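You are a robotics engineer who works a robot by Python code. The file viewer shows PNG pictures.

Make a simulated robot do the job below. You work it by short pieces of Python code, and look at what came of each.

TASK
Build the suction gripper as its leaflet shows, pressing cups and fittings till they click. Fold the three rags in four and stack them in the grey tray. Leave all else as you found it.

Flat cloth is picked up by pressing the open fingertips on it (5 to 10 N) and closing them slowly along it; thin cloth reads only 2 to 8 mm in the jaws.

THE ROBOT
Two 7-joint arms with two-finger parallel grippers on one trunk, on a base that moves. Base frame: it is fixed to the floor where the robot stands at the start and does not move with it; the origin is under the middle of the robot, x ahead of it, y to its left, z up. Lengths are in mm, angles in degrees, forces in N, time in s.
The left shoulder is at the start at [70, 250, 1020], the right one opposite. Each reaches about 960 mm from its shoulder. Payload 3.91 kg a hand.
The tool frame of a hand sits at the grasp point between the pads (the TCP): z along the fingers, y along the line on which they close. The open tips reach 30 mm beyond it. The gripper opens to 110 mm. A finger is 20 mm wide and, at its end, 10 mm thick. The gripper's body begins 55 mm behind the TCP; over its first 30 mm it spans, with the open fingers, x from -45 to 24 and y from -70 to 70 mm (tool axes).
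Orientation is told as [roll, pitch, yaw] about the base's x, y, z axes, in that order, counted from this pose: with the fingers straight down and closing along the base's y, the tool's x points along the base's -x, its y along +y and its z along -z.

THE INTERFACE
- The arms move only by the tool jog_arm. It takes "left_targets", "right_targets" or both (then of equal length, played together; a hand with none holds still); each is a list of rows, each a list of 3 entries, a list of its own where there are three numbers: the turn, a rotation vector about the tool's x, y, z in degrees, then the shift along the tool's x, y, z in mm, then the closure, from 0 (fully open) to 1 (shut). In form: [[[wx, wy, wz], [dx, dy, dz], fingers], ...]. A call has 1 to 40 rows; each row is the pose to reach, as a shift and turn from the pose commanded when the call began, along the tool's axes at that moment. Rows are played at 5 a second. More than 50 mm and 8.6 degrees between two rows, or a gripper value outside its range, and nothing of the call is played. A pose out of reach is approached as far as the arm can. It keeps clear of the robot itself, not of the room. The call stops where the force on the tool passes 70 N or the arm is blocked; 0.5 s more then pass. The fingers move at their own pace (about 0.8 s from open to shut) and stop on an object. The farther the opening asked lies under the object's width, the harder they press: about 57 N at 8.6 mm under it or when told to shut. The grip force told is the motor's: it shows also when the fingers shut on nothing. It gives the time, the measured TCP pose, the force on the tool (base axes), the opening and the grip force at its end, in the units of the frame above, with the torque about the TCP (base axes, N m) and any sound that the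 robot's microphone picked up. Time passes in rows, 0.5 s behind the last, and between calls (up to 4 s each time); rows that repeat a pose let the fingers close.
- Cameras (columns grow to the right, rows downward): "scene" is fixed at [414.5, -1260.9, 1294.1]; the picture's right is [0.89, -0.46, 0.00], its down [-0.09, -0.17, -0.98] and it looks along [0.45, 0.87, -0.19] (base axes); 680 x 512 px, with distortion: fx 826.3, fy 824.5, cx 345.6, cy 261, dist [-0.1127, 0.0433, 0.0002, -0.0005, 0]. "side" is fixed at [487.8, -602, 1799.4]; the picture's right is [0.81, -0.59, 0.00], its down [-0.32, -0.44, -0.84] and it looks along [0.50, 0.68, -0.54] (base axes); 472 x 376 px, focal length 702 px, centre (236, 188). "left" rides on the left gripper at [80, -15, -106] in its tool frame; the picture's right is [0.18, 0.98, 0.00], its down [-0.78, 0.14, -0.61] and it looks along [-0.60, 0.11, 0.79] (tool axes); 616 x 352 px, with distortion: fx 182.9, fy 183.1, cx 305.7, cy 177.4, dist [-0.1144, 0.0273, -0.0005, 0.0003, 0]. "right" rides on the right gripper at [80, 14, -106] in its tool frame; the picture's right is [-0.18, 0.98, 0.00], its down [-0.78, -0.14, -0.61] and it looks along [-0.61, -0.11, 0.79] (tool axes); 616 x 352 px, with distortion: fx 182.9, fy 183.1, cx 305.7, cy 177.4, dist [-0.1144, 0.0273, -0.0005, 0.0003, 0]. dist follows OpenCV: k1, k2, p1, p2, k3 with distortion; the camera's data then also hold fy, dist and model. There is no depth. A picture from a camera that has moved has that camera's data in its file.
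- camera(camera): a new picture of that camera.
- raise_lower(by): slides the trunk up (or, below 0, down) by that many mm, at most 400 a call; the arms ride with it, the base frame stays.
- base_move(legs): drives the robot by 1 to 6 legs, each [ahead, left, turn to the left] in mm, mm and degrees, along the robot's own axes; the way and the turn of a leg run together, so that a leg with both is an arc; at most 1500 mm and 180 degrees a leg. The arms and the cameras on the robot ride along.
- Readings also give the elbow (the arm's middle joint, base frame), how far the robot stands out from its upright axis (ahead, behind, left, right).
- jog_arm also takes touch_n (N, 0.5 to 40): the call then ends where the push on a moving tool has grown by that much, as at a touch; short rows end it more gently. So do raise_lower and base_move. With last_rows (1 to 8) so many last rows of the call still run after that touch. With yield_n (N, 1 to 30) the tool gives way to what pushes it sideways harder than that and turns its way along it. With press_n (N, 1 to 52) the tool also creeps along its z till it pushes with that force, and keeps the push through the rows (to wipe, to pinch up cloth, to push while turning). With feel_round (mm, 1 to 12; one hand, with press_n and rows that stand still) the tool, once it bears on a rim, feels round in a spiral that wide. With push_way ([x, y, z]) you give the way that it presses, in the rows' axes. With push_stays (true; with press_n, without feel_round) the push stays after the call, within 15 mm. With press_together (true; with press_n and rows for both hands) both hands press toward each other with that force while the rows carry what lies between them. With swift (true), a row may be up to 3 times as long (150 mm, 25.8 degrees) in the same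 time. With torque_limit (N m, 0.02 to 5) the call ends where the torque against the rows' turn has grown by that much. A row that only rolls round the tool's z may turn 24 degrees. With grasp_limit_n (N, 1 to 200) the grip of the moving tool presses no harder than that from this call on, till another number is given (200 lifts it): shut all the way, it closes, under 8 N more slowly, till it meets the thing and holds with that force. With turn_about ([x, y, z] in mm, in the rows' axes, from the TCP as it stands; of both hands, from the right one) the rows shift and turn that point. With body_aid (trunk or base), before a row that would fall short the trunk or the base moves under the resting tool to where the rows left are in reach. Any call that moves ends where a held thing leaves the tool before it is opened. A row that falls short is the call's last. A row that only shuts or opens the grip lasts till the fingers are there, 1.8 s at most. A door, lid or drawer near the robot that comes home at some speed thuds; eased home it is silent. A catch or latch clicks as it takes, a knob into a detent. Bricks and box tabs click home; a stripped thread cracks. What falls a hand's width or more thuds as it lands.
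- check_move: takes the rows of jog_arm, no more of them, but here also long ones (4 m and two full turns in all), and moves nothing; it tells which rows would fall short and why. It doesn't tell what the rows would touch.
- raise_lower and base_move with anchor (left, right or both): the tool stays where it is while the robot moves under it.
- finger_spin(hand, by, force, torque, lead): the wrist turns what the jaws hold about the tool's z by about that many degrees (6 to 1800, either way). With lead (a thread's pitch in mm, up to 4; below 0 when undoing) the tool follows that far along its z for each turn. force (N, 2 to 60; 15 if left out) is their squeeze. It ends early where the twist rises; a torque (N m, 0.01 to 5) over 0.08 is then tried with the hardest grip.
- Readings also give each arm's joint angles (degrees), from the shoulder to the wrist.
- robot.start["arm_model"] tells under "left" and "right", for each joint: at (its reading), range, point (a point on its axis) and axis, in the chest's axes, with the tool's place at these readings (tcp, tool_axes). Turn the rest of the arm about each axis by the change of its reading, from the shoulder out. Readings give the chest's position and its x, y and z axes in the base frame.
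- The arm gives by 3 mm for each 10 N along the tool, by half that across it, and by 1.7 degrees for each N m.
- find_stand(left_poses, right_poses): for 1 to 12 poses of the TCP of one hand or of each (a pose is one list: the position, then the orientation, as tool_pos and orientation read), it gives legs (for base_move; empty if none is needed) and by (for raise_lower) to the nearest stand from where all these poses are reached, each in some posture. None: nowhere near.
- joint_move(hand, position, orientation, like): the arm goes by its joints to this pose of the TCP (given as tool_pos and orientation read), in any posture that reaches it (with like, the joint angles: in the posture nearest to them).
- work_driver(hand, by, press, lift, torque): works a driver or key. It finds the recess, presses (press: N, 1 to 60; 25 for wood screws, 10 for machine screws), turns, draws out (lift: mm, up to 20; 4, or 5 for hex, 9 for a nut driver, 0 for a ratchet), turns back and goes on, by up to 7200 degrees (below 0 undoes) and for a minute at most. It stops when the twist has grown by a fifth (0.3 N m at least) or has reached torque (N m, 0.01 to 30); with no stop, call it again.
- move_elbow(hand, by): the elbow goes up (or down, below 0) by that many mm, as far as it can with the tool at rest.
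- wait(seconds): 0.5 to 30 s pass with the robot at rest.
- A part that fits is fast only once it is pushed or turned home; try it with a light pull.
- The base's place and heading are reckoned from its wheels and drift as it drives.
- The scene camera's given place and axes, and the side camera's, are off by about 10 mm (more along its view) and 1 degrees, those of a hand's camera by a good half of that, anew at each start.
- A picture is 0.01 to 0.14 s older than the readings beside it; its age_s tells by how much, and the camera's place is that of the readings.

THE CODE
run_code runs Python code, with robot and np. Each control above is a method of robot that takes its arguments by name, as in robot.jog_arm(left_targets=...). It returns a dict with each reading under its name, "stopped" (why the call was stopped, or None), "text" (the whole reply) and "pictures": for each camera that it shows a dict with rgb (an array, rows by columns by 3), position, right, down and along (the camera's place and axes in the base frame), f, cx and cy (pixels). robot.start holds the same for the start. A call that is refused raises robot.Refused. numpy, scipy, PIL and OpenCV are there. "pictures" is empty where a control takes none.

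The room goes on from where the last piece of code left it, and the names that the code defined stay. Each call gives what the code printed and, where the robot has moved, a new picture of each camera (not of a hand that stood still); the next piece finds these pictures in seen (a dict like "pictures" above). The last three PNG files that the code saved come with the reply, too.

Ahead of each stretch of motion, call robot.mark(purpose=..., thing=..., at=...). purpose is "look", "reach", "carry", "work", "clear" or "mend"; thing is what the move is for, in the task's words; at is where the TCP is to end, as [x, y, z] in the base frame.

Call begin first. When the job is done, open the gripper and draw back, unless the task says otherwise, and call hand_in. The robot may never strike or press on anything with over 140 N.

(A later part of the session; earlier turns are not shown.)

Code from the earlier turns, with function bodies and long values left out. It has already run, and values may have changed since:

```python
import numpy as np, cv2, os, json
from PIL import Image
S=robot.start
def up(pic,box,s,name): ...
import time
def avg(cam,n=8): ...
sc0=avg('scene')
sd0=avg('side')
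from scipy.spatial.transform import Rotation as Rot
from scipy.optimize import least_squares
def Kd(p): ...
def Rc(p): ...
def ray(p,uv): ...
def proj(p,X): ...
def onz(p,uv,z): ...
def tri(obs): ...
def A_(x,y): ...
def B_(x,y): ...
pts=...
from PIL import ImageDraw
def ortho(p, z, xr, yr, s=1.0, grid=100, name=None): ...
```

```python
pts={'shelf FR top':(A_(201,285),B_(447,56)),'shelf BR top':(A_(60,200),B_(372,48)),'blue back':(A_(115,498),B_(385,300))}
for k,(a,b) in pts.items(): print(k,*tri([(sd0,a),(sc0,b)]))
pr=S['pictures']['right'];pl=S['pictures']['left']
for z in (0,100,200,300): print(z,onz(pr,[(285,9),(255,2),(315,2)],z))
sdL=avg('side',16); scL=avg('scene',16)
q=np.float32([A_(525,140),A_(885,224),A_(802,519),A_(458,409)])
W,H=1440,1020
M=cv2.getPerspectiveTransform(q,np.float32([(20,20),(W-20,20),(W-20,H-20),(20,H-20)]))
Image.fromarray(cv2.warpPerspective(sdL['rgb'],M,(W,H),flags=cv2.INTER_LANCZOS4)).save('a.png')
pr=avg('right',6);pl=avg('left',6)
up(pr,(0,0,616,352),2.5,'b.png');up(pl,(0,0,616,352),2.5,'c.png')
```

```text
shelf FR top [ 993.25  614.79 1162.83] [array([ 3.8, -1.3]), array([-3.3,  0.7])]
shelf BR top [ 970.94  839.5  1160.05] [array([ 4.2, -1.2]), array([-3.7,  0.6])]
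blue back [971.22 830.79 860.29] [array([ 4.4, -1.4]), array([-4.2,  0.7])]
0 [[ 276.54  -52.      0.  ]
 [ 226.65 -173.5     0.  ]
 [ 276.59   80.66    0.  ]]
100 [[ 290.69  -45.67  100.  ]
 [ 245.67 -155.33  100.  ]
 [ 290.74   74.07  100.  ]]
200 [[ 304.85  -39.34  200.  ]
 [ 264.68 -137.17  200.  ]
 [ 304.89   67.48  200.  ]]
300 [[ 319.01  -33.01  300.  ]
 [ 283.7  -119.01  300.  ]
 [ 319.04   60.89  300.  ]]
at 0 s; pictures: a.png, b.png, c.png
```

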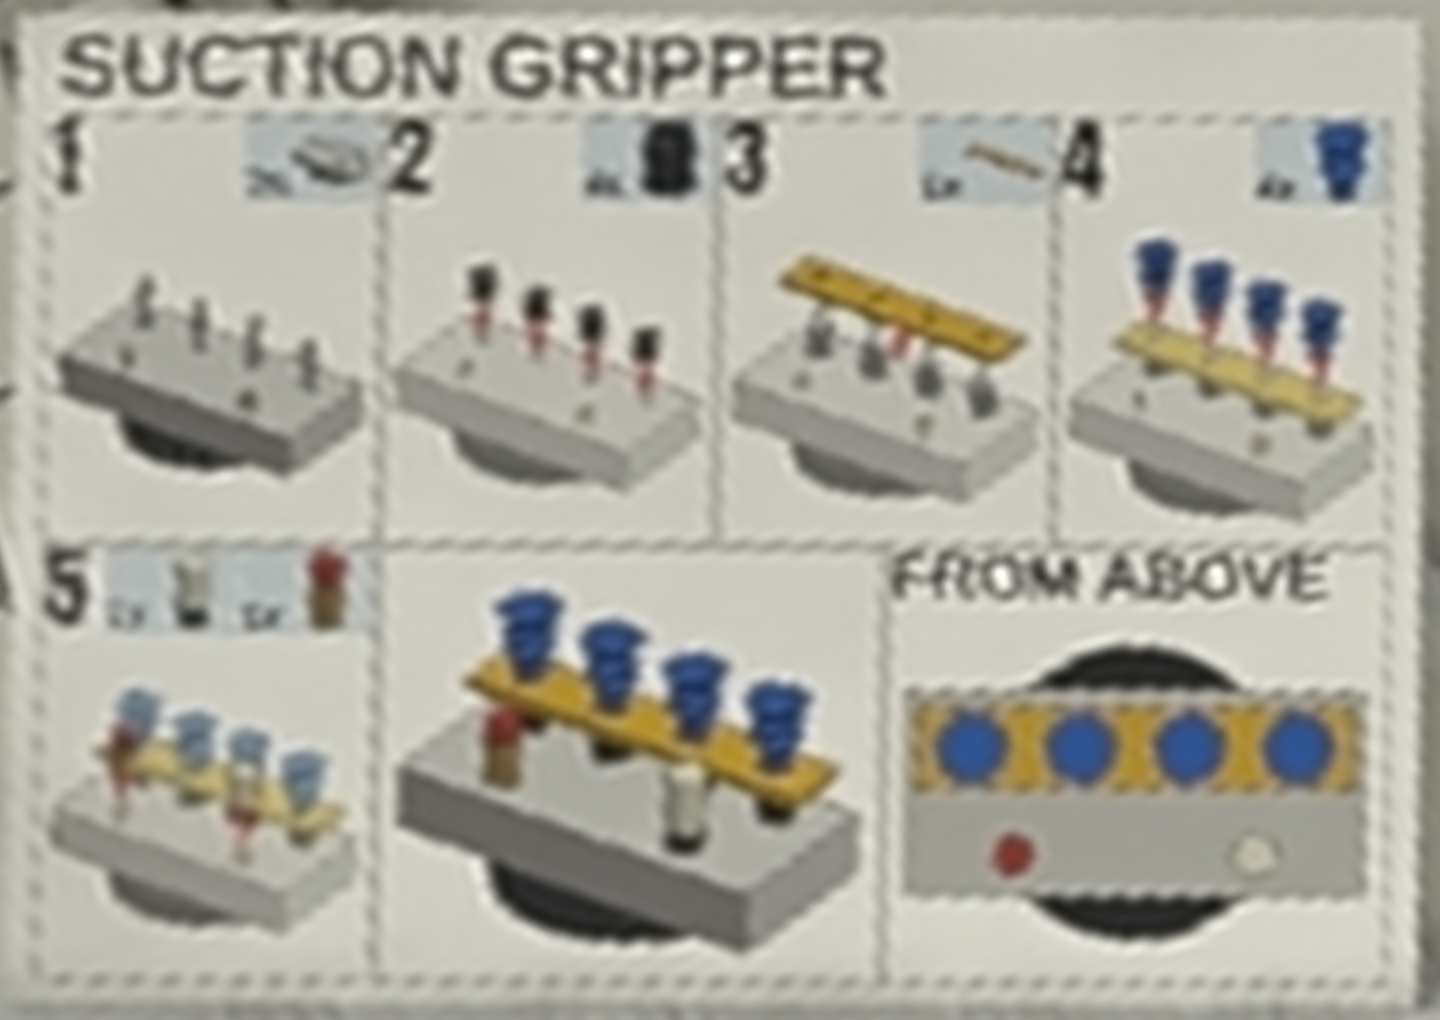

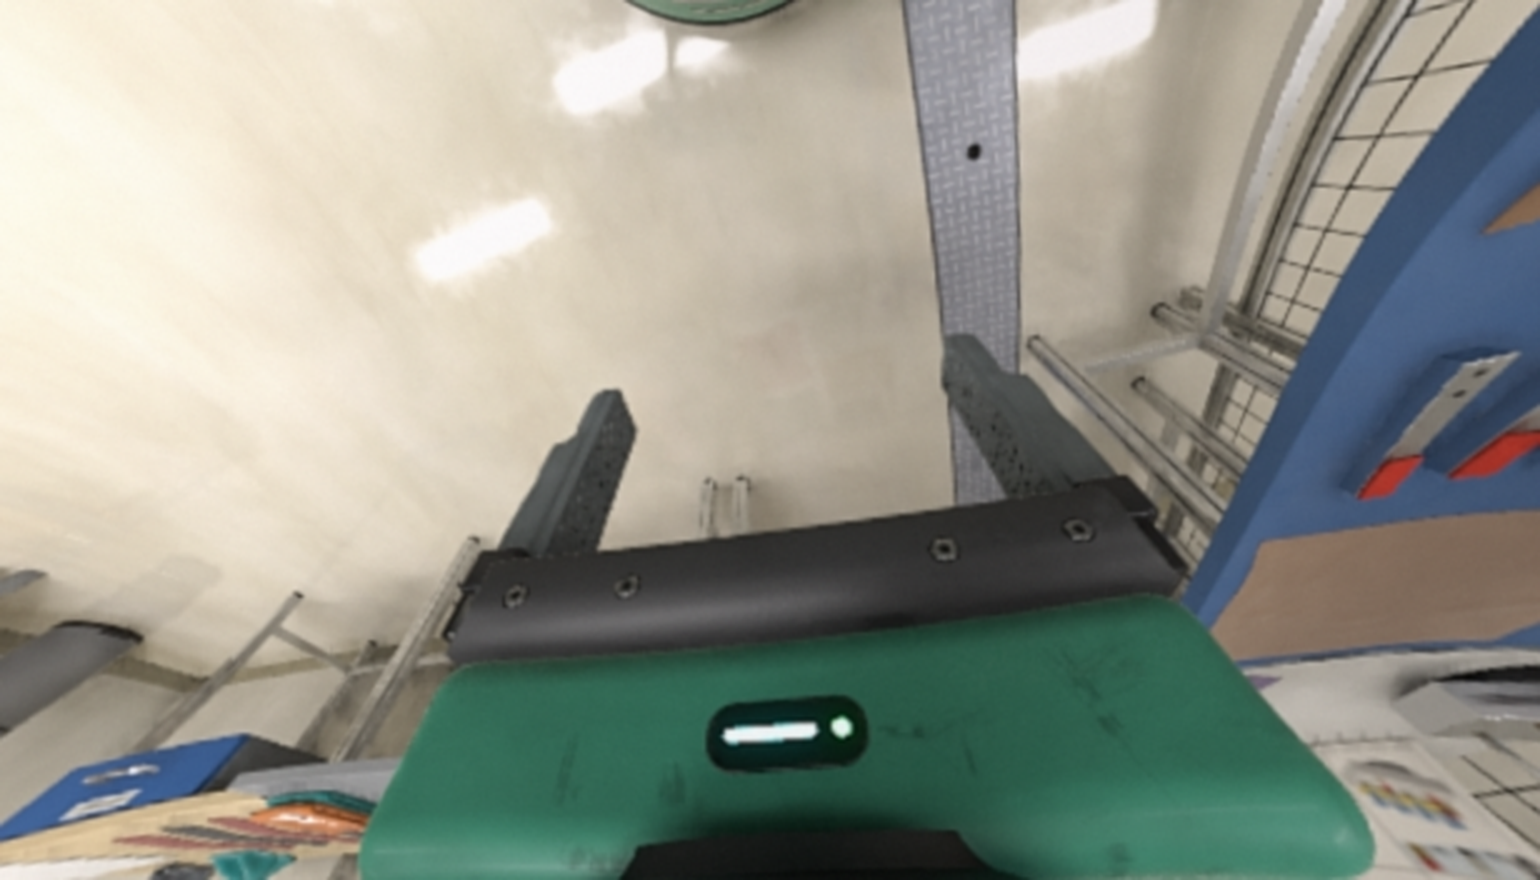

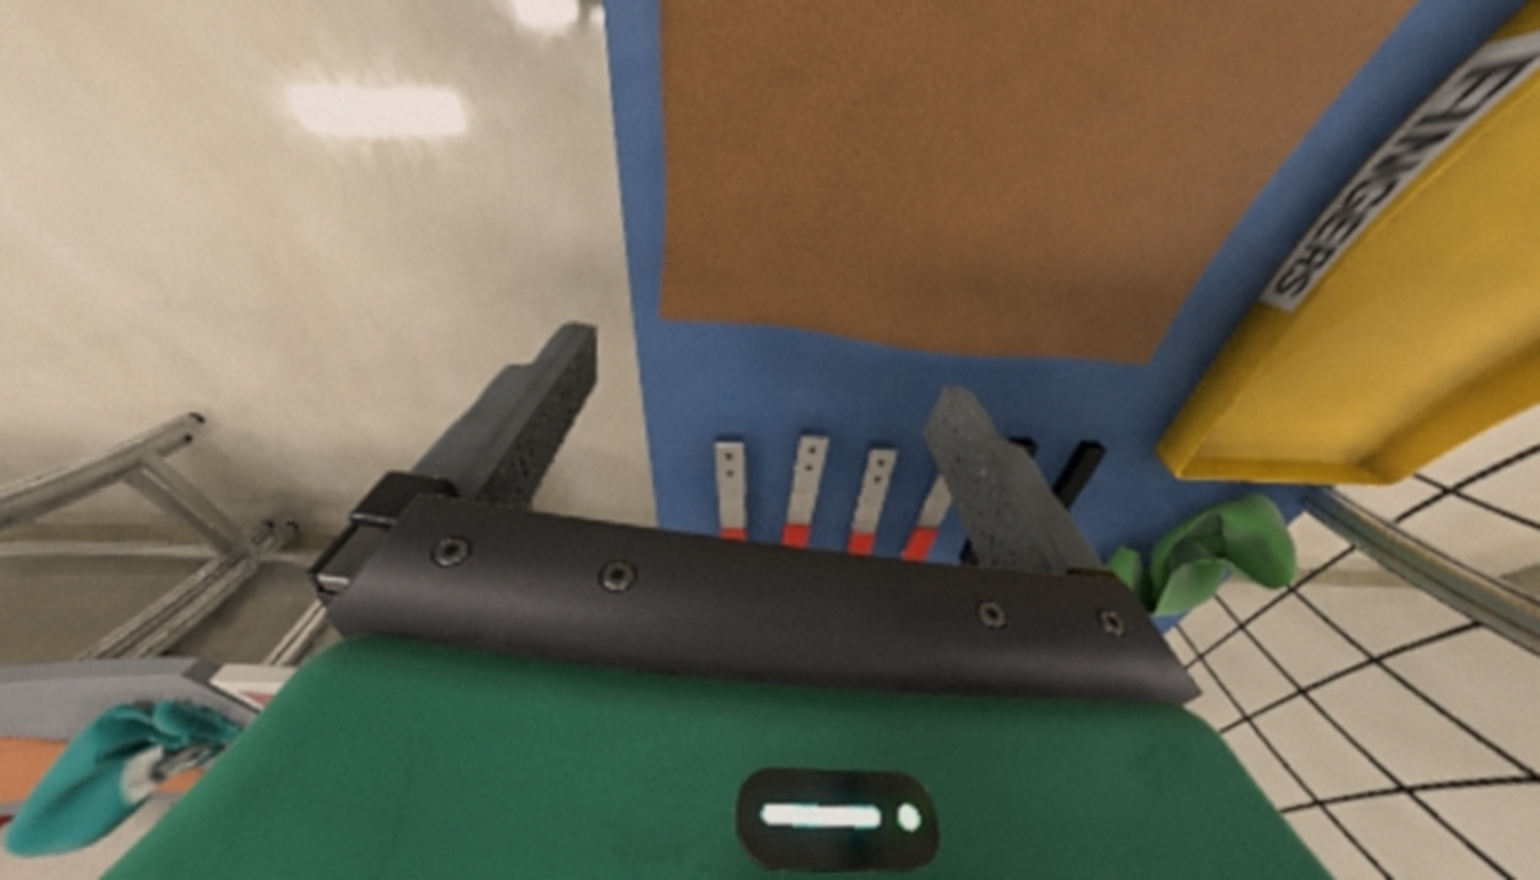

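```python
def crop(p,box,s,name,marks=(),grid=10,gain=1.0):
    x0,y0,x1,y1=[int(round(b)) for b in box]
    a=p['rgb']
    if gain!=1: a=(255*np.clip(a/255.,0,1)**(1/gain)).astype(np.uint8)
    im=Image.fromarray(a).crop((x0,y0,x1,y1)).resize((int((x1-x0)*s),int((y1-y0)*s)),Image.BICUBIC)
    D=ImageDraw.Draw(im,'RGBA')
    f=lambda u,v:((u-x0+.5)*s-.5,(v-y0+.5)*s-.5)
    if grid:
        for gx in range(int(np.ceil(x0/grid)*grid),x1,grid):
            X,_=f(gx,0);D.line([(X,0),(X,8)],fill=(255,255,0,255));D.text((X+2,8),str(gx),fill=(255,255,0,255))
        for gy in range(int(np.ceil(y0/grid)*grid),y1,grid):
            _,Y=f(0,gy);D.line([(0,Y),(8,Y)],fill=(255,255,0,255));D.text((10,Y-5),str(gy),fill=(255,255,0,255))
    for m in marks:
        m=np.array(m,float)
        if m.ndim==1:
            X,Y=f(*m[:2]);D.line([(X-5,Y),(X+5,Y)],fill=(255,0,255,255));D.line([(X,Y-5),(X,Y+5)],fill=(255,0,255,255))
        else:
            D.line([f(*q) for q in m],fill=(0,255,0,200))
    if name: im.save(name)
    return im
def ori2R(o):
    return Rot.from_euler('xyz',o,degrees=True).as_matrix()@np.diag([-1.,1,-1])
def R2ori(R):
    return Rot.from_matrix(R@np.diag([-1.,1,-1])).as_euler('xyz',degrees=True)
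Rr=ori2R(S['right_orientation']);Pr=np.array(S['right_tool_pos'])
mk=[proj(scL,Pr+Rr@np.array([a,b,30])) for a in(-10,10) for b in (-65,65)]
print(mk)
crop(scL,(0,240,200,390),7,'a.png',mk)
crop(sdL,(0,180,200,376),6,'b.png')
print(onz(pr,np.array([(1035,342),(1140,383),(710,483),(742,481),(1160,310),(475,541)])/2.5,0))
```

```text
[array([ 25.2 , 387.59]), array([ 16.29, 362.1 ]), array([ 10.73, 389.58]), array([  3.06, 363.76])]
[[ 1014.33   599.29     0.  ]
 [ 1189.78   929.93     0.  ]
 [ 1329.95  -322.29     0.  ]
 [ 1339.38  -224.06     0.  ]
 [  973.8    916.44     0.  ]
 [ 1460.78 -1246.42     0.  ]]
at 0 s; pictures: a.png, b.png
```

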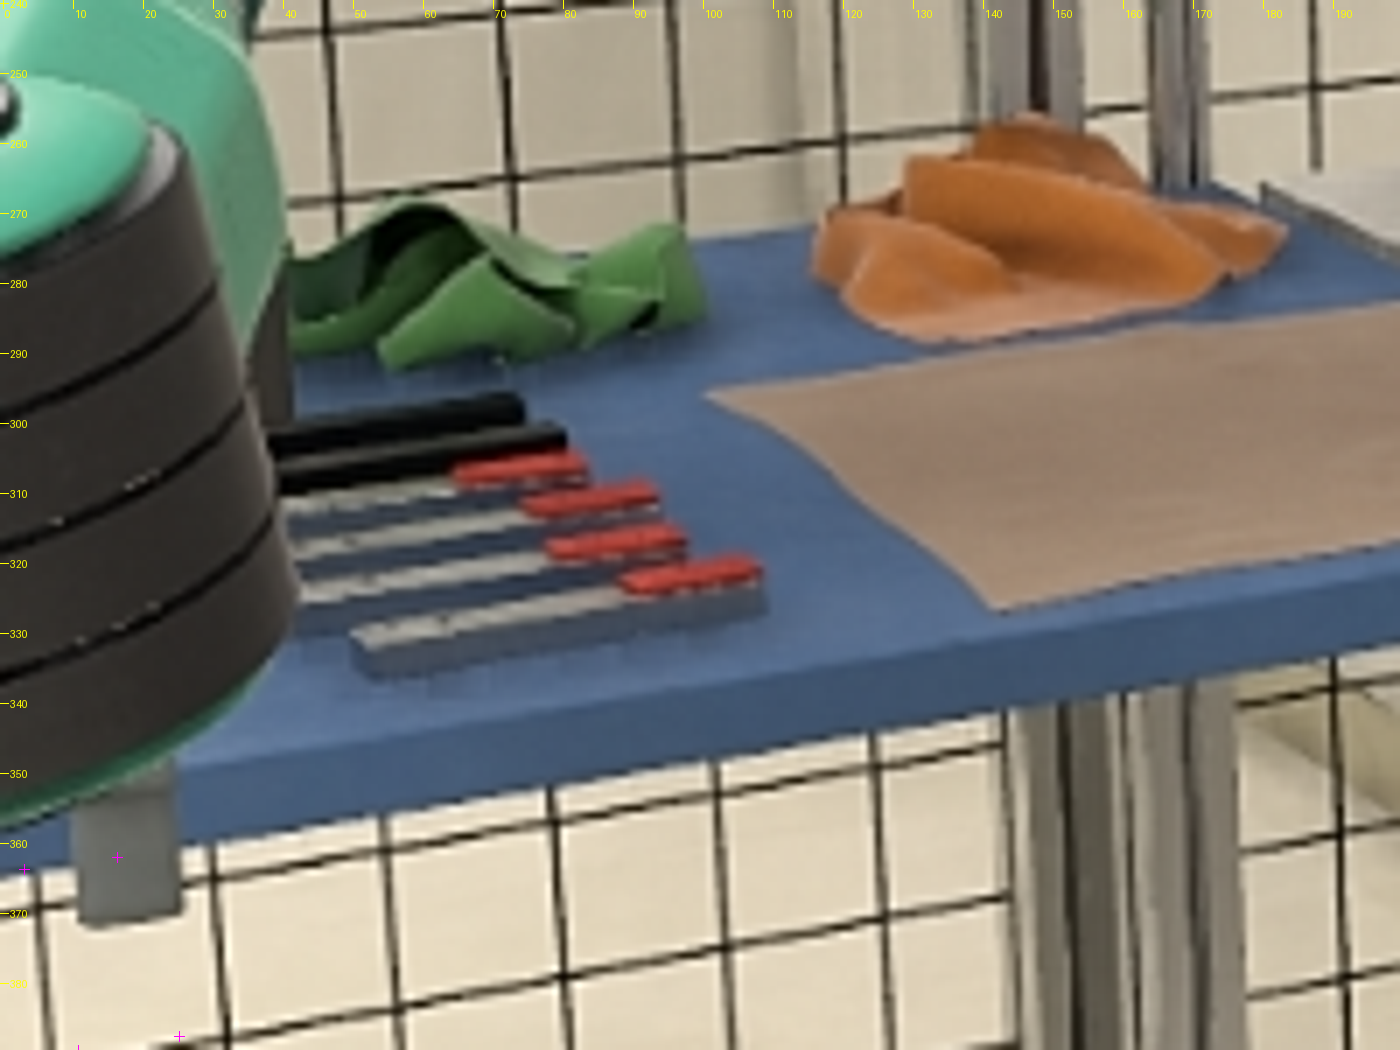

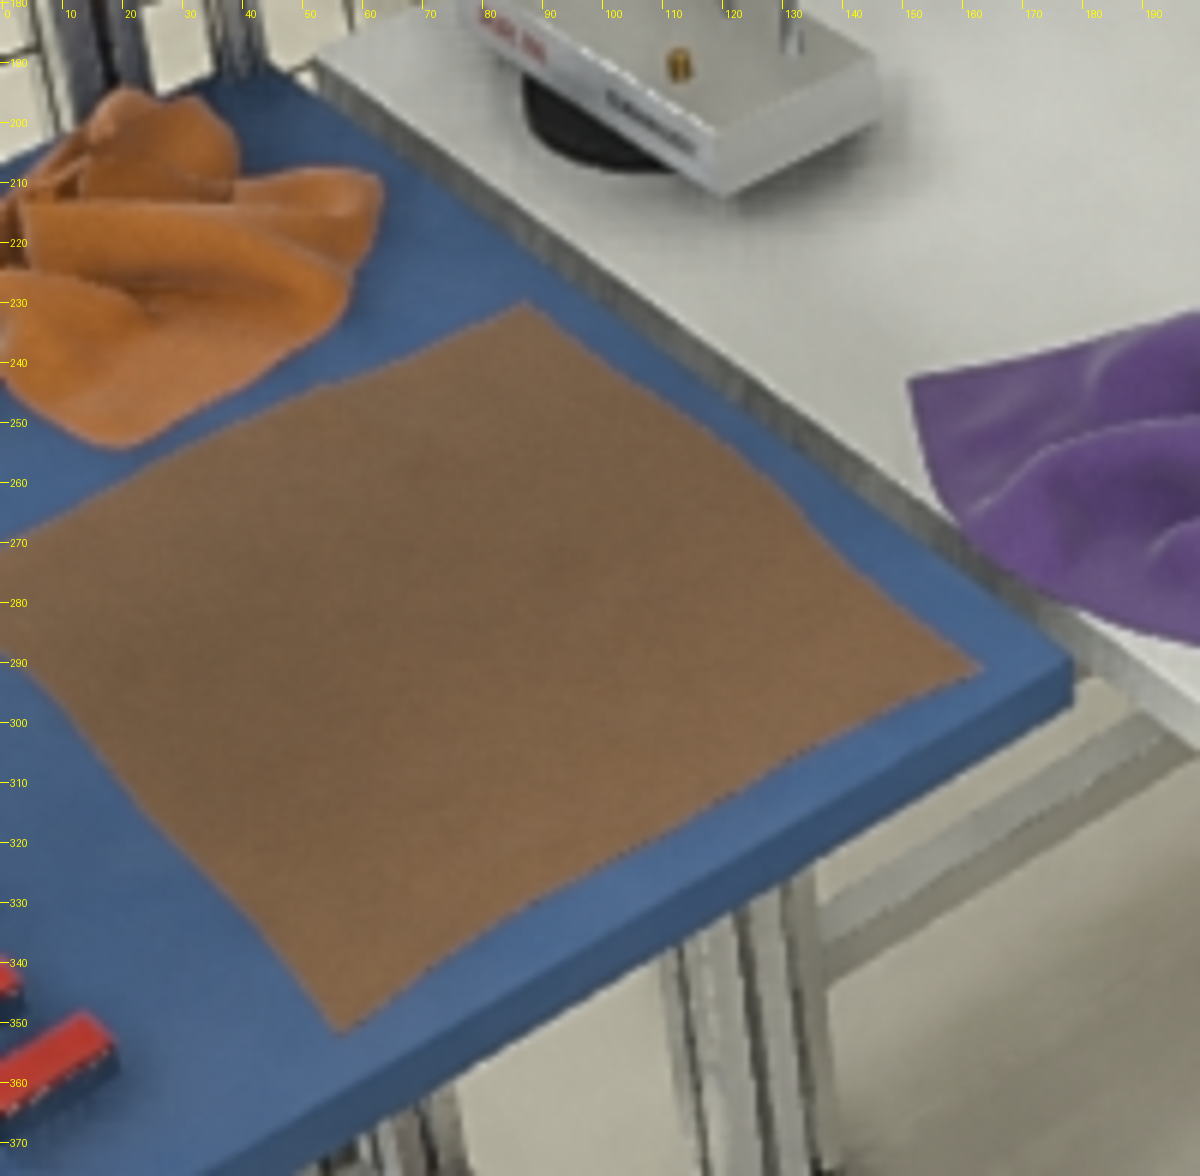

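```python
def adj(p,x):
    q=dict(p); R=Rot.from_rotvec(np.radians(x[:3])).as_matrix()@Rc(p)
    q['right'],q['down'],q['along']=R.T; q['position']=np.array(p['position'])+x[3:6]; return q
def H_(x,y): return ((x+.5)/2.5-.5,(y+.5)/2.5-.5)
def SA(x,y): return ((x+.5)/7-.5,(y+.5)/7-.5+240)
def SB(x,y): return ((x+.5)/6-.5,(y+.5)/6-.5+180)
cams0={'sc':scL,'sd':sdL,'l':pl,'r':pr}
# name: (obs, plane)
OB={
'red BL':({'sd':A_(1091,800),'sc':B_(1096,438)},'W'),'green FL':({'sd':A_(1119,767),'sc':B_(1126,429)},'W'),
'purple c':({'sd':A_(592,759),'sc':B_(692,404)},'W'),'purple c2':({'sd':A_(651,699),'sc':B_(754,386)},'W'),
'wcorner':({'sd':SB(318,60),'sc':SA(1262,182)},'W'),
'board FL':({'sd':A_(724,644),'sc':B_(824,368)},None),'board FR':({'sd':A_(1008,812),'sc':B_(1019,437)},None),'board BR':({'sd':A_(1133,711),'sc':B_(1154,407)},None),
'leaf TR':({'sd':A_(885,224),'sc':B_(998,100)},None),'leaf TL':({'sd':A_(525,140),'sc':B_(739,77)},None),
'tray FL':({'sd':A_(953,554),'sc':B_(1030,323)},None),'tray BL':({'sd':A_(1082,473),'sc':B_(1163,303)},None),'tray FR':({'sd':A_(1150,659),'sc':B_(1174,364)},None),
'pin4':({'sd':A_(341,458),'sc':B_(548,252)},None),'pin1':({'sd':A_(257,410),'sc':B_(497,236)},None),
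'shelf':({'sd':A_(201,285),'sc':B_(447,56)},None),
'blue corner':({'sd':SB(1072,657),'sc':B_(590,395)},'B'),'brown c':({'sd':SB(985,668),'sc':B_(557,397)},'B'),
'brown near':({'sd':SB(340,1036),'sc':SA(997,611),'r':H_(1262,541)},'B'),
'brown2':({'l':H_(661,319),'r':H_(1484,233)},'B'),
'f1 end':({'l':H_(729,443),'r':H_(1507,353),'sc':SA(364,636)},None),
'f1 red':({'l':H_(733,529),'r':H_(1408,457),'sc':SA(630,586)},None),
'f1 tip':({'sd':SB(100,1024),'r':H_(1372,498),'sc':SA(752,562)},None),
'f2 red':({'l':H_(798,525),'r':H_(1516,435),'sc':SA(552,548)},None),
}
names=list(OB)
X0=np.array([tri([(cams0[c],uv) for c,uv in OB[n][0].items()])[0] for n in names])
def res(x):
    cs={c:adj(cams0[c],x[6*i:6*i+6]) for i,c in enumerate(cams0)}
    zW,zB=x[24:26];X=x[26:].reshape(-1,3);r=[]
    for n,P in zip(names,X):
        for c,uv in OB[n][0].items(): r+=list((proj(cs[c],P)-uv)/0.6)
        if OB[n][1]: r.append((P[2]-(zW if OB[n][1]=='W' else zB))/1.5)
    r+=list((proj(cs['sc'],Pr+Rr@np.array([0,-62,30]))-np.array([17.9,371]))/2)
    for i,s in enumerate([(0.7,8),(0.7,8),(.5,4),(.5,4)]):
        r+=list(x[6*i:6*i+3]/s[0])+list(x[6*i+3:6*i+6]/s[1])
    return np.array(r)
o=least_squares(res,np.r_[np.zeros(24),820,820,X0.ravel()],loss='soft_l1')
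print(o.cost,o.x[:24].reshape(4,6),o.x[24:26])
for n,P in zip(names,o.x[26:].reshape(-1,3)): print(n,P)
xsc,xsd=o.x[:6],o.x[6:12];zT=o.x[24]
ortho(adj(scL,xsc),zT,(500,1900),(-700,1000),0.8,name='a.png');ortho(adj(sdL,xsd),zT,(500,1900),(-700,1000),0.8,name='b.png');
```

```text
22.89835372452072 [[ -0.92   0.12   0.27   2.05  -2.82  -0.74]
 [  0.29  -0.11  -0.08  -1.54   2.2   -0.99]
 [ -0.06   0.16   0.24  11.74   1.43 -12.33]
 [  0.31   0.01   0.01  -1.58  -3.08   1.15]] [799.33 799.72]
red BL [1444.21   56.69  799.46]
green FL [1491.73   69.96  799.28]
purple c [1152.32  335.09  798.98]
purple c2 [1238.52  367.85  799.28]
wcorner [1018.81  936.74  799.64]
board FL [1332.66  385.65  804.22]
board FR [1376.3    84.46  802.62]
board BR [1554.37  107.42  803.39]
leaf TR [1660.15  552.39 1062.09]
leaf TL [1502.72  939.96 1061.47]
tray FL [1555.83  326.49  843.27]
tray BL [1762.91  353.48  840.33]
tray FR [1581.22  116.21  842.  ]
pin4 [1157.39  753.61  881.31]
pin1 [1137.02  886.18  880.13]
shelf [1022.52  706.12 1123.93]
blue corner [1070.78  404.15  800.15]
brown c [1041.7   418.14  799.36]
brown near [782.54 389.51 799.98]
brown2 [530.14 357.38 799.4 ]
f1 end [601.   406.94 811.44]
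f1 red [680.71 420.18 813.06]
f1 tip [718.32 422.06 815.36]
f2 red [671.58 467.22 810.05]
at 0 s; pictures: a.png, b.png
```

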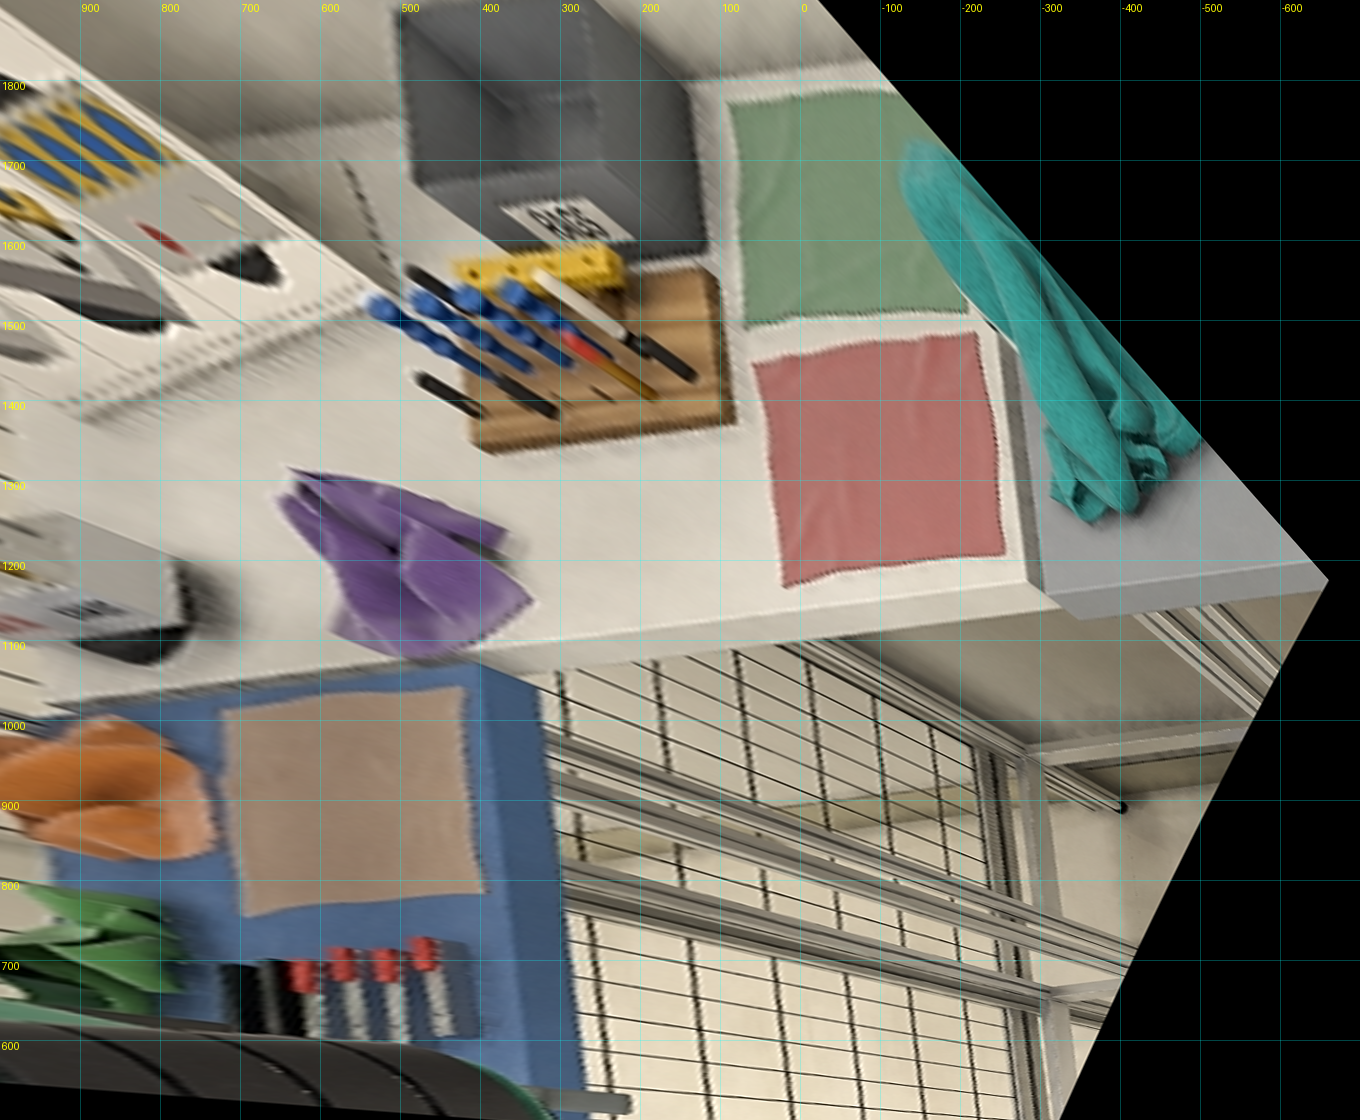

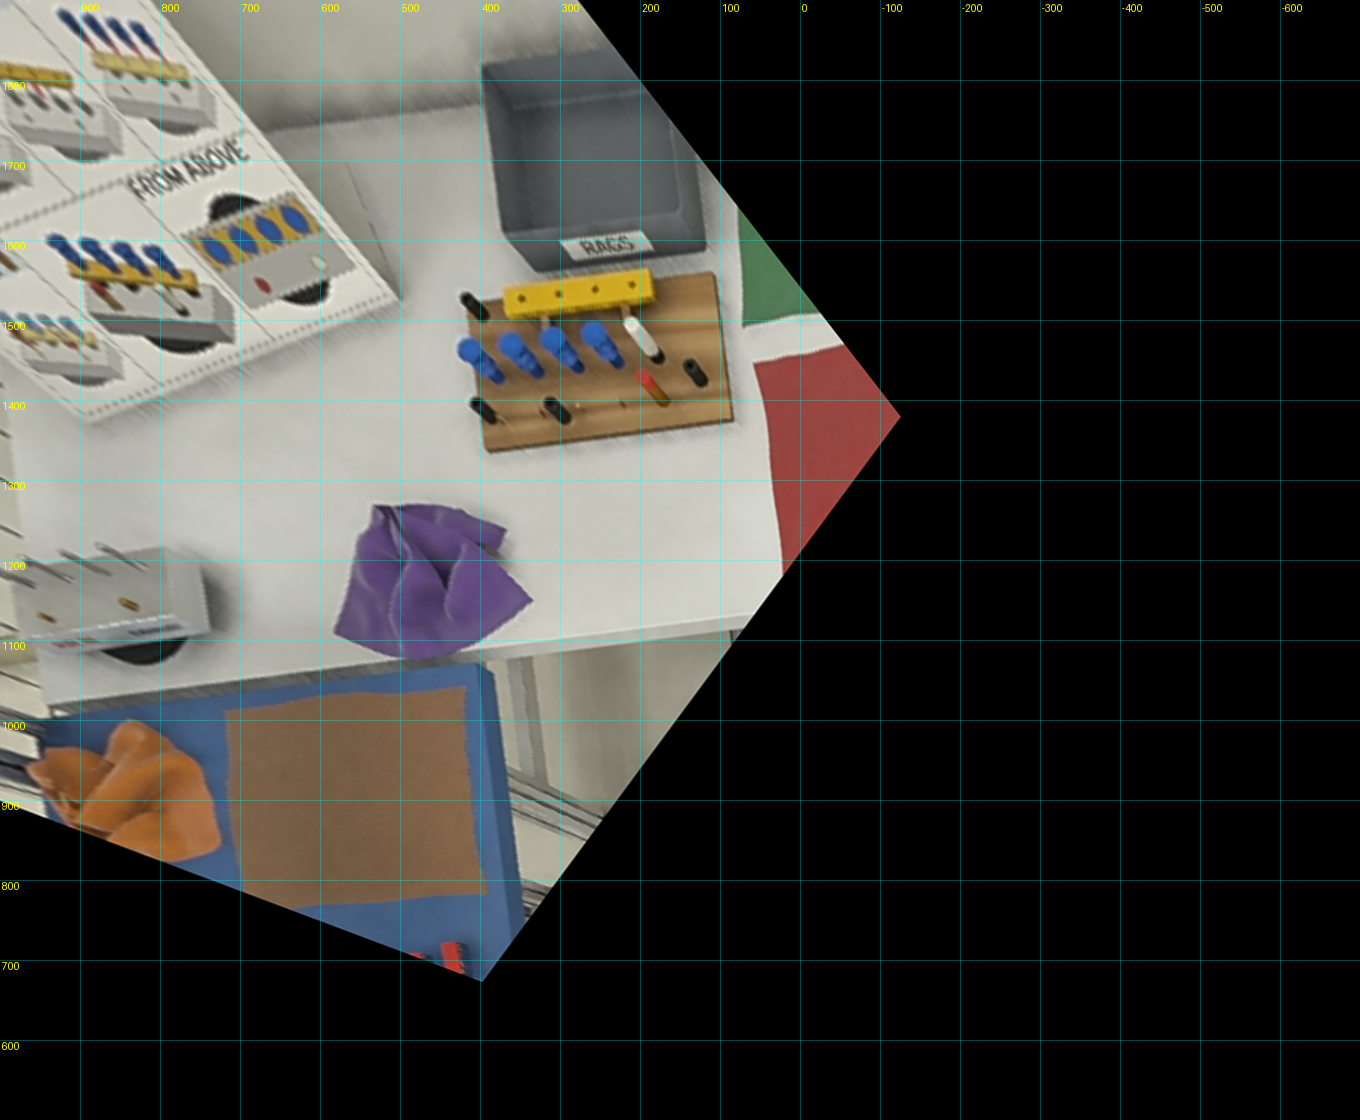

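```python
TH=7.2; O=np.array([1071.,404,0]); RB=Rot.from_euler('z',TH,degrees=True).as_matrix()
def W(b): return np.array(b,float)@RB.T+O
def Bf(w): return (np.array(w,float)-O)@RB
def show(r,keys=('left','right')):
    print('t',r['time'],'stopped',r['stopped'])
    for h in keys:
        if h+'_tool_pos' in r:
            print(h,'B',Bf(r[h+'_tool_pos']),'ori',r[h+'_orientation'],'F',r[h+'_wrist_force'],'T',r[h+'_torque'],'w',r[h+'_width'],'g',r[h+'_grip_force'],'elbowB',Bf(r[h+'_elbow']),'q',r[h+'_joint angles'])
t1=W([-900,-450,0])[:2]-np.array([2,-0.7])
a=np.radians(-TH/2); l1=np.array([[np.cos(a),-np.sin(a)],[np.sin(a),np.cos(a)]])@t1
print(l1)
robot.mark(purpose='reach',thing='suction gripper body (drive up to the bench)',at=[float(v) for v in W([187,-39,950])])
r=robot.base_move(legs=[[float(l1[0]),float(l1[1]),TH],[600,0,0]])
print(r['text']); show(r)
```

```text
[ 222.33 -168.85]
time: 5.6
left_tool_pos: [1251.3, 387.9, 949.7]
left_orientation: [-0.1, -0.2, 6.9]
left_wrist_force: [0.2, 0.0, 0.2]
left_torque: [0.01, 0.04, 0.01]
left_width: 110.0
left_grip_force: 0.2
left_joint angles: [119.8, 73.2, -105.5, 112.9, 102.7, -98.4, 39.1]
left_elbow: [927.1, 564.1, 1081.8]
right_tool_pos: [1318.0, -19.2, 919.4]
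right_orientation: [0.0, 0.2, 7.2]
right_wrist_force: [0.2, -0.3, -0.3]
right_torque: [0.05, 0.02, 0.0]
right_width: 110.0
right_grip_force: 0.1
right_joint angles: [97.6, 20.0, -84.8, 104.7, 98.9, -95.6, 85.6]
right_elbow: [1313.0, -389.8, 1071.9]
trunk travel left (down, up): [-455.0, 485.0]
robot x, y, heading: [820.6, -79.8, 7.4]
stands out: [550.0, 290.0, 700.0, 430.0]
chest position: [823.7, -80.3, 1019.2]
chest axes: [[0.9917, 0.1283, -0.0039], [-0.1283, 0.9917, -0.0014], [0.0037, 0.0019, 1.0]]
t 5.6 stopped None
left B [176.86 -38.57 949.7 ] ori [-0.1, -0.2, 6.9] F [0.2, 0.0, 0.2] T [0.01, 0.04, 0.01] w 110.0 g 0.2 elbowB [-122.7   176.87 1081.8 ] q [119.8, 73.2, -105.5, 112.9, 102.7, -98.4, 39.1]
right B [ 192.01 -450.82  919.4 ] ori [0.0, 0.2, 7.2] F [0.2, -0.3, -0.3] T [0.05, 0.02, 0.0] w 110.0 g 0.1 elbowB [ 140.6  -817.87 1071.9 ] q [97.6, 20.0, -84.8, 104.7, 98.9, -95.6, 85.6]
at 6 s; pictures: scene, right, left, side
```

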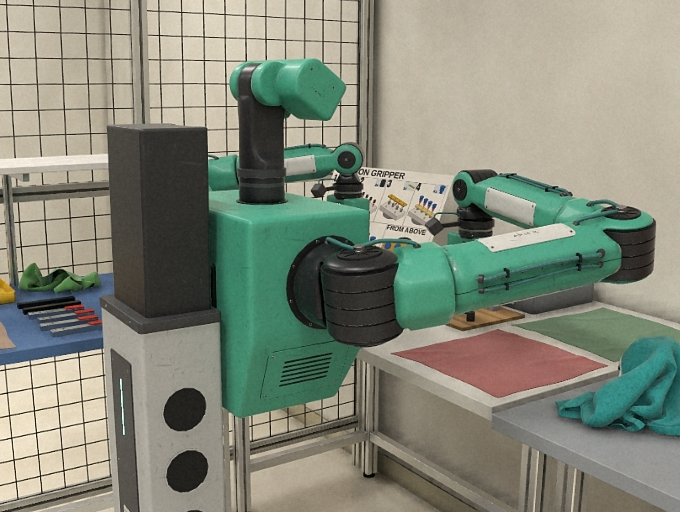

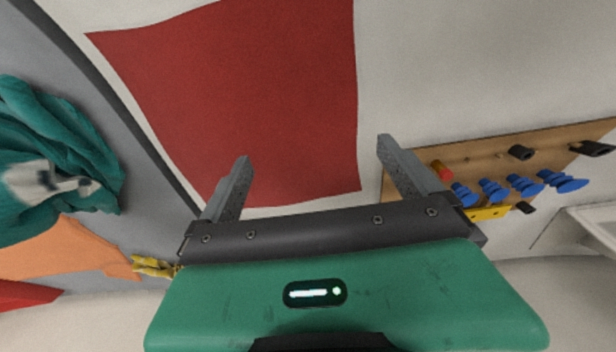

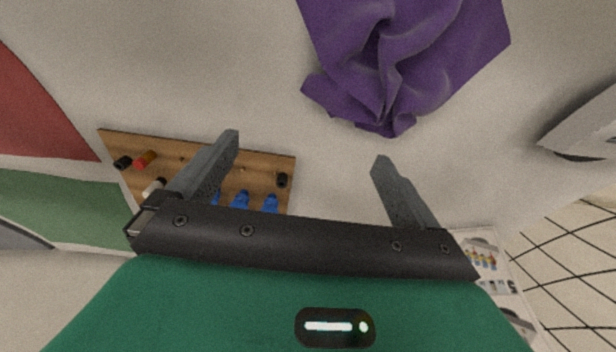

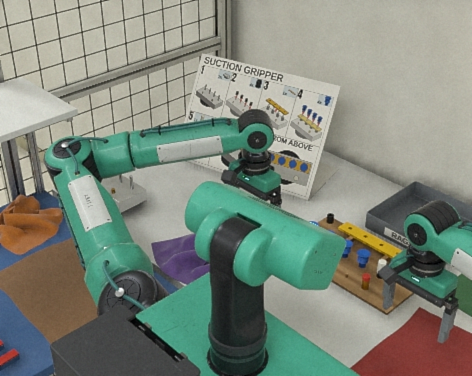

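```python
last=r
def pose(h,r=None):
    r=r or last
    return np.array(r[h+'_tool_pos'],float),ori2R(r[h+'_orientation'])
PIC={}
def snap(name,cam,n=8):
    rs=[robot.camera(camera=cam) for _ in range(n)]
    ps=[q['pictures'][cam] for q in rs]
    p=dict(ps[-1]); f=np.mean([q['rgb'].astype(np.float32) for q in ps],0)
    p['rgb']=np.clip(f+.5,0,255).astype(np.uint8); p['cam']=cam
    if cam in('left','right'):
        p['tp'],p['tR']=pose(cam); p['w']=last[cam+'_width']; p['q']=last[cam+'_joint angles']
    PIC[name]=p; return p
rr=robot.camera(camera='left'); print(rr.keys(), rr['text'])
for c,n in (('left','l1'),('right','r1'),('side','sd1'),('scene','sc1')): snap(n,c)
pl['cam']='left';pl['tp'],pl['tR']=pose('left',S);PIC['l0']=pl
pr['cam']='right';pr['tp'],pr['tR']=pose('right',S);PIC['r0']=pr
for n in ('l0','l1','r0','r1'):
    p=PIC[n];print(n,(p['position']-p['tp'])@p['tR'],np.round((p['tR'].T@Rc(p)).T,4).tolist())
def fing(p,w=110):
    out=[]
    for s in(-1,1):
        out.append(proj(p,np.array([[10,s*w/2,-20],[10,s*w/2,30],[-10,s*w/2,30],[-10,s*w/2,-20]])@p['tR'].T+p['tp']))
        out.append(proj(p,np.array([[10,s*w/2,30],[10,s*(w/2+10),30],[10,s*(w/2+10),10]])@p['tR'].T+p['tp']))
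    return out
crop(PIC['l1'],(80,90,460,240),4,'a.png',fing(PIC['l1']),gain=1.4);crop(PIC['r1'],(180,100,616,240),3.6,'b.png',fing(PIC['r1']),gain=1.4)
crop(PIC['sd1'],(300,190,472,376),6,'c.png');
```

```text
dict_keys(['stopped', 'text', 'taken', 'pictures']) taken
l0 [  80.12  -14.69 -106.7 ] [[0.1785, 0.9839, -0.0003], [-0.775, 0.1405, -0.6161], [-0.6062, 0.1102, 0.7877]]
l1 [  80.43  -14.48 -106.46] [[0.1783, 0.984, 0.001], [-0.7749, 0.141, -0.6161], [-0.6064, 0.1091, 0.7877]]
r0 [  79.24   14.12 -106.96] [[-0.1774, 0.9841, -0.0008], [-0.775, -0.1402, -0.6162], [-0.6066, -0.1087, 0.7876]]
r1 [  79.65   13.95 -106.72] [[-0.1782, 0.984, 0.0003], [-0.7748, -0.1401, -0.6165], [-0.6066, -0.1101, 0.7873]]
at 6 s; pictures: a.png, b.png, c.png
```

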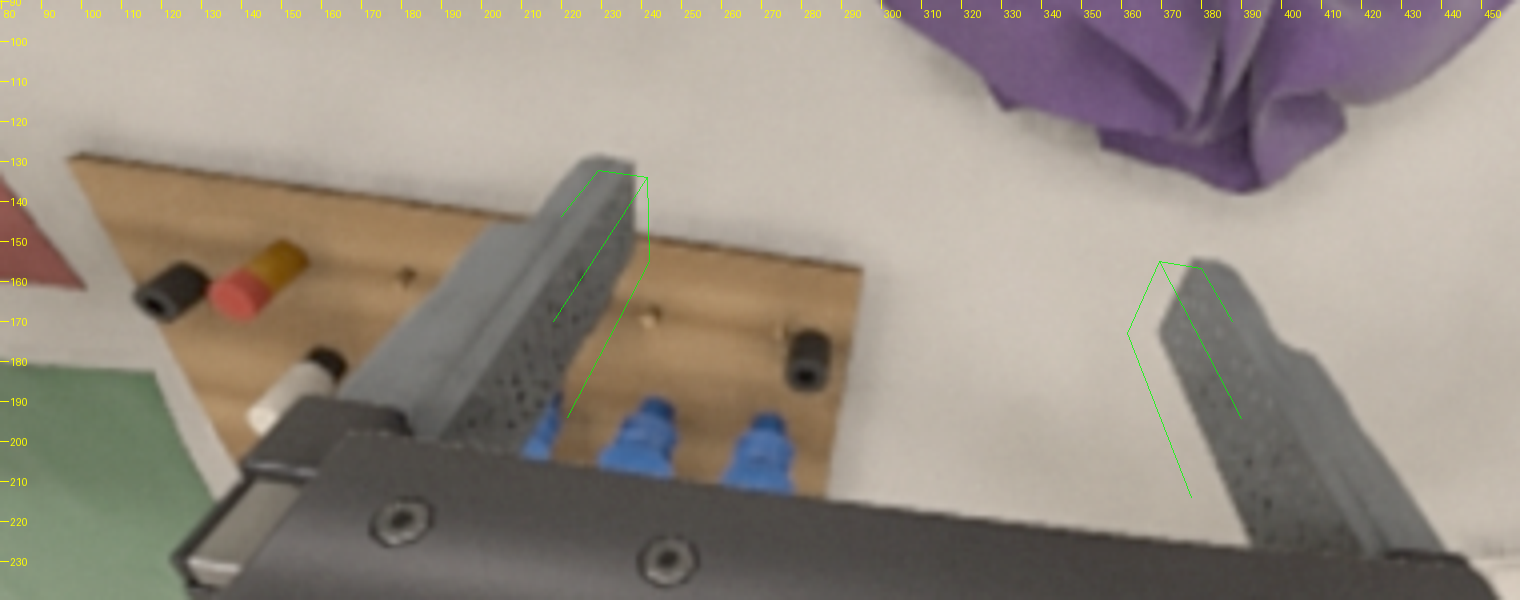

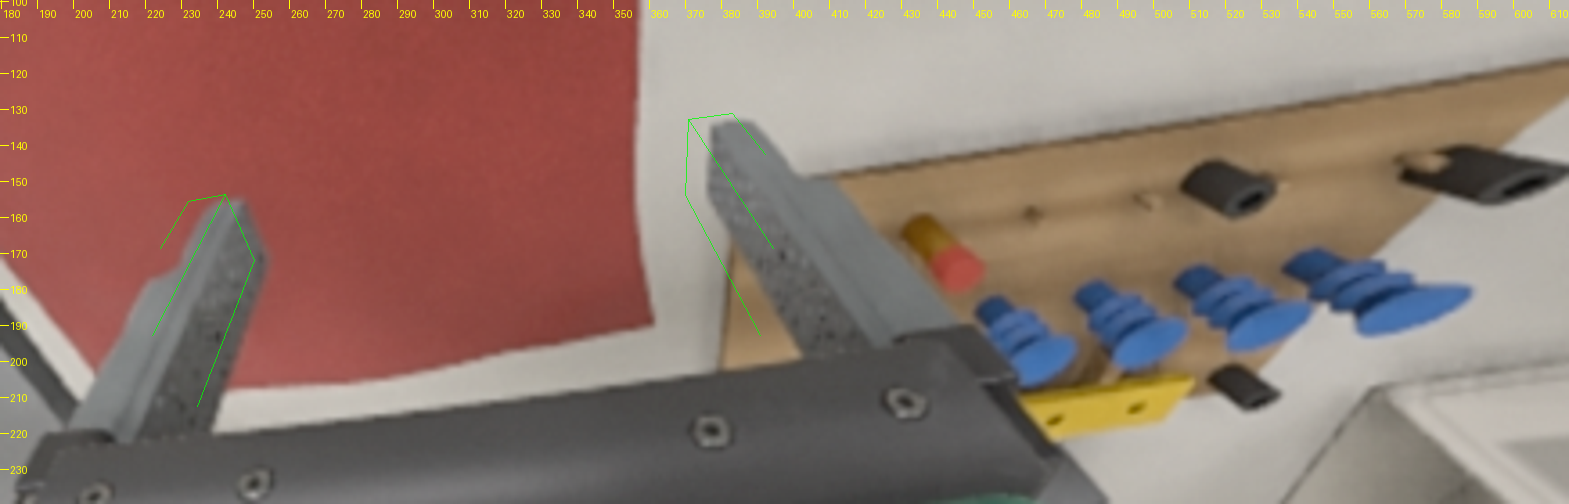

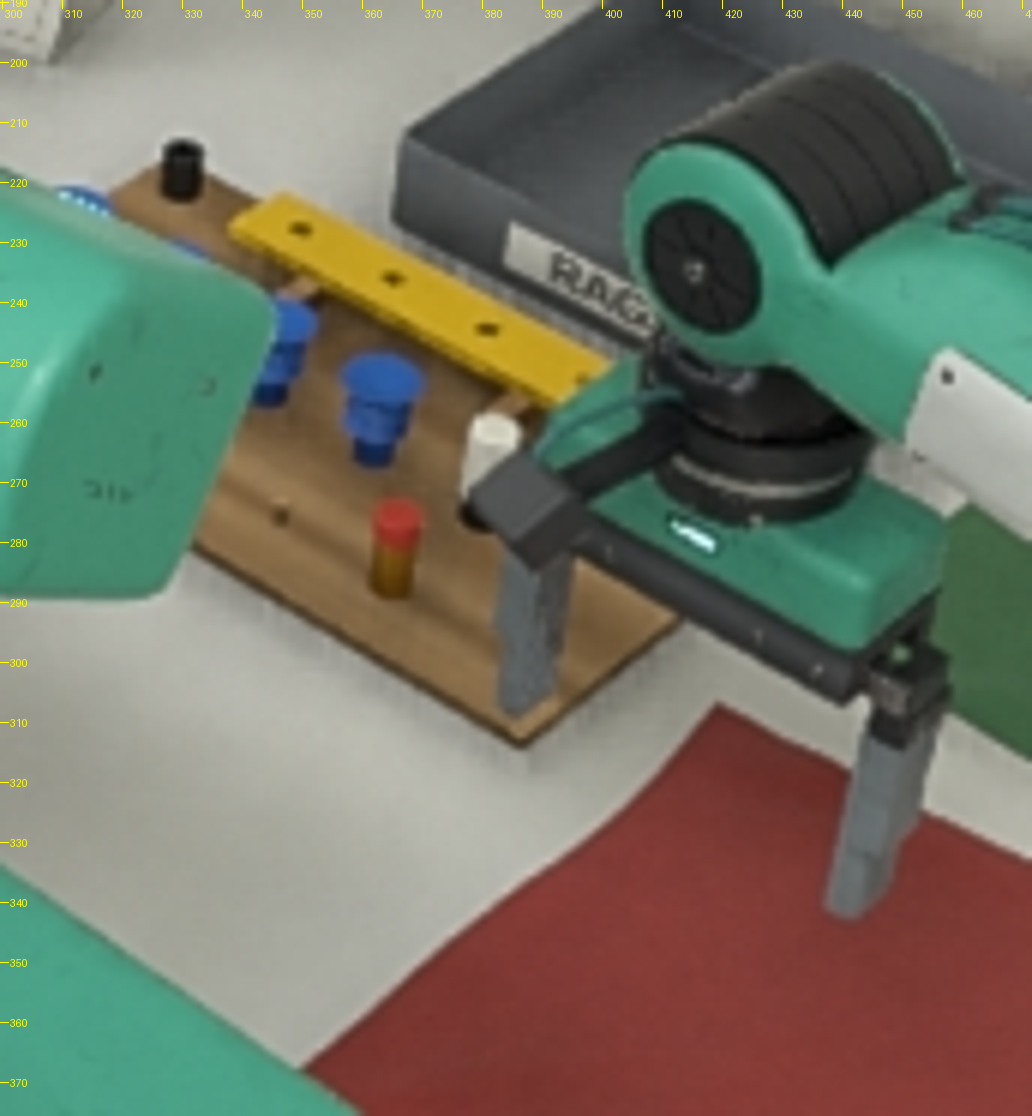

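```python
crop(scL,(365,260,540,340),8,'a.png')
def mosaic(items,name,cols=2):
    w=max(i.width for i in items);h=max(i.height for i in items);rows=(len(items)+cols-1)//cols
    M=Image.new('RGB',(w*cols,h*rows))
    for k,i in enumerate(items): M.paste(i,((k%cols)*w,(k//cols)*h))
    M.save(name)
mosaic([crop(PIC['l1'],(205,120,255,170),12,None,gain=1.4),crop(PIC['l1'],(360,145,410,195),12,None,gain=1.4),crop(PIC['r0'],(215,145,265,195),12,None,gain=1.4),crop(PIC['r0'],(365,122,415,172),12,None,gain=1.4)],'b.png')
crop(sdL,(60,150,160,220),14,'c.png');
```

```text
at 6 s; pictures: a.png, b.png, c.png
```

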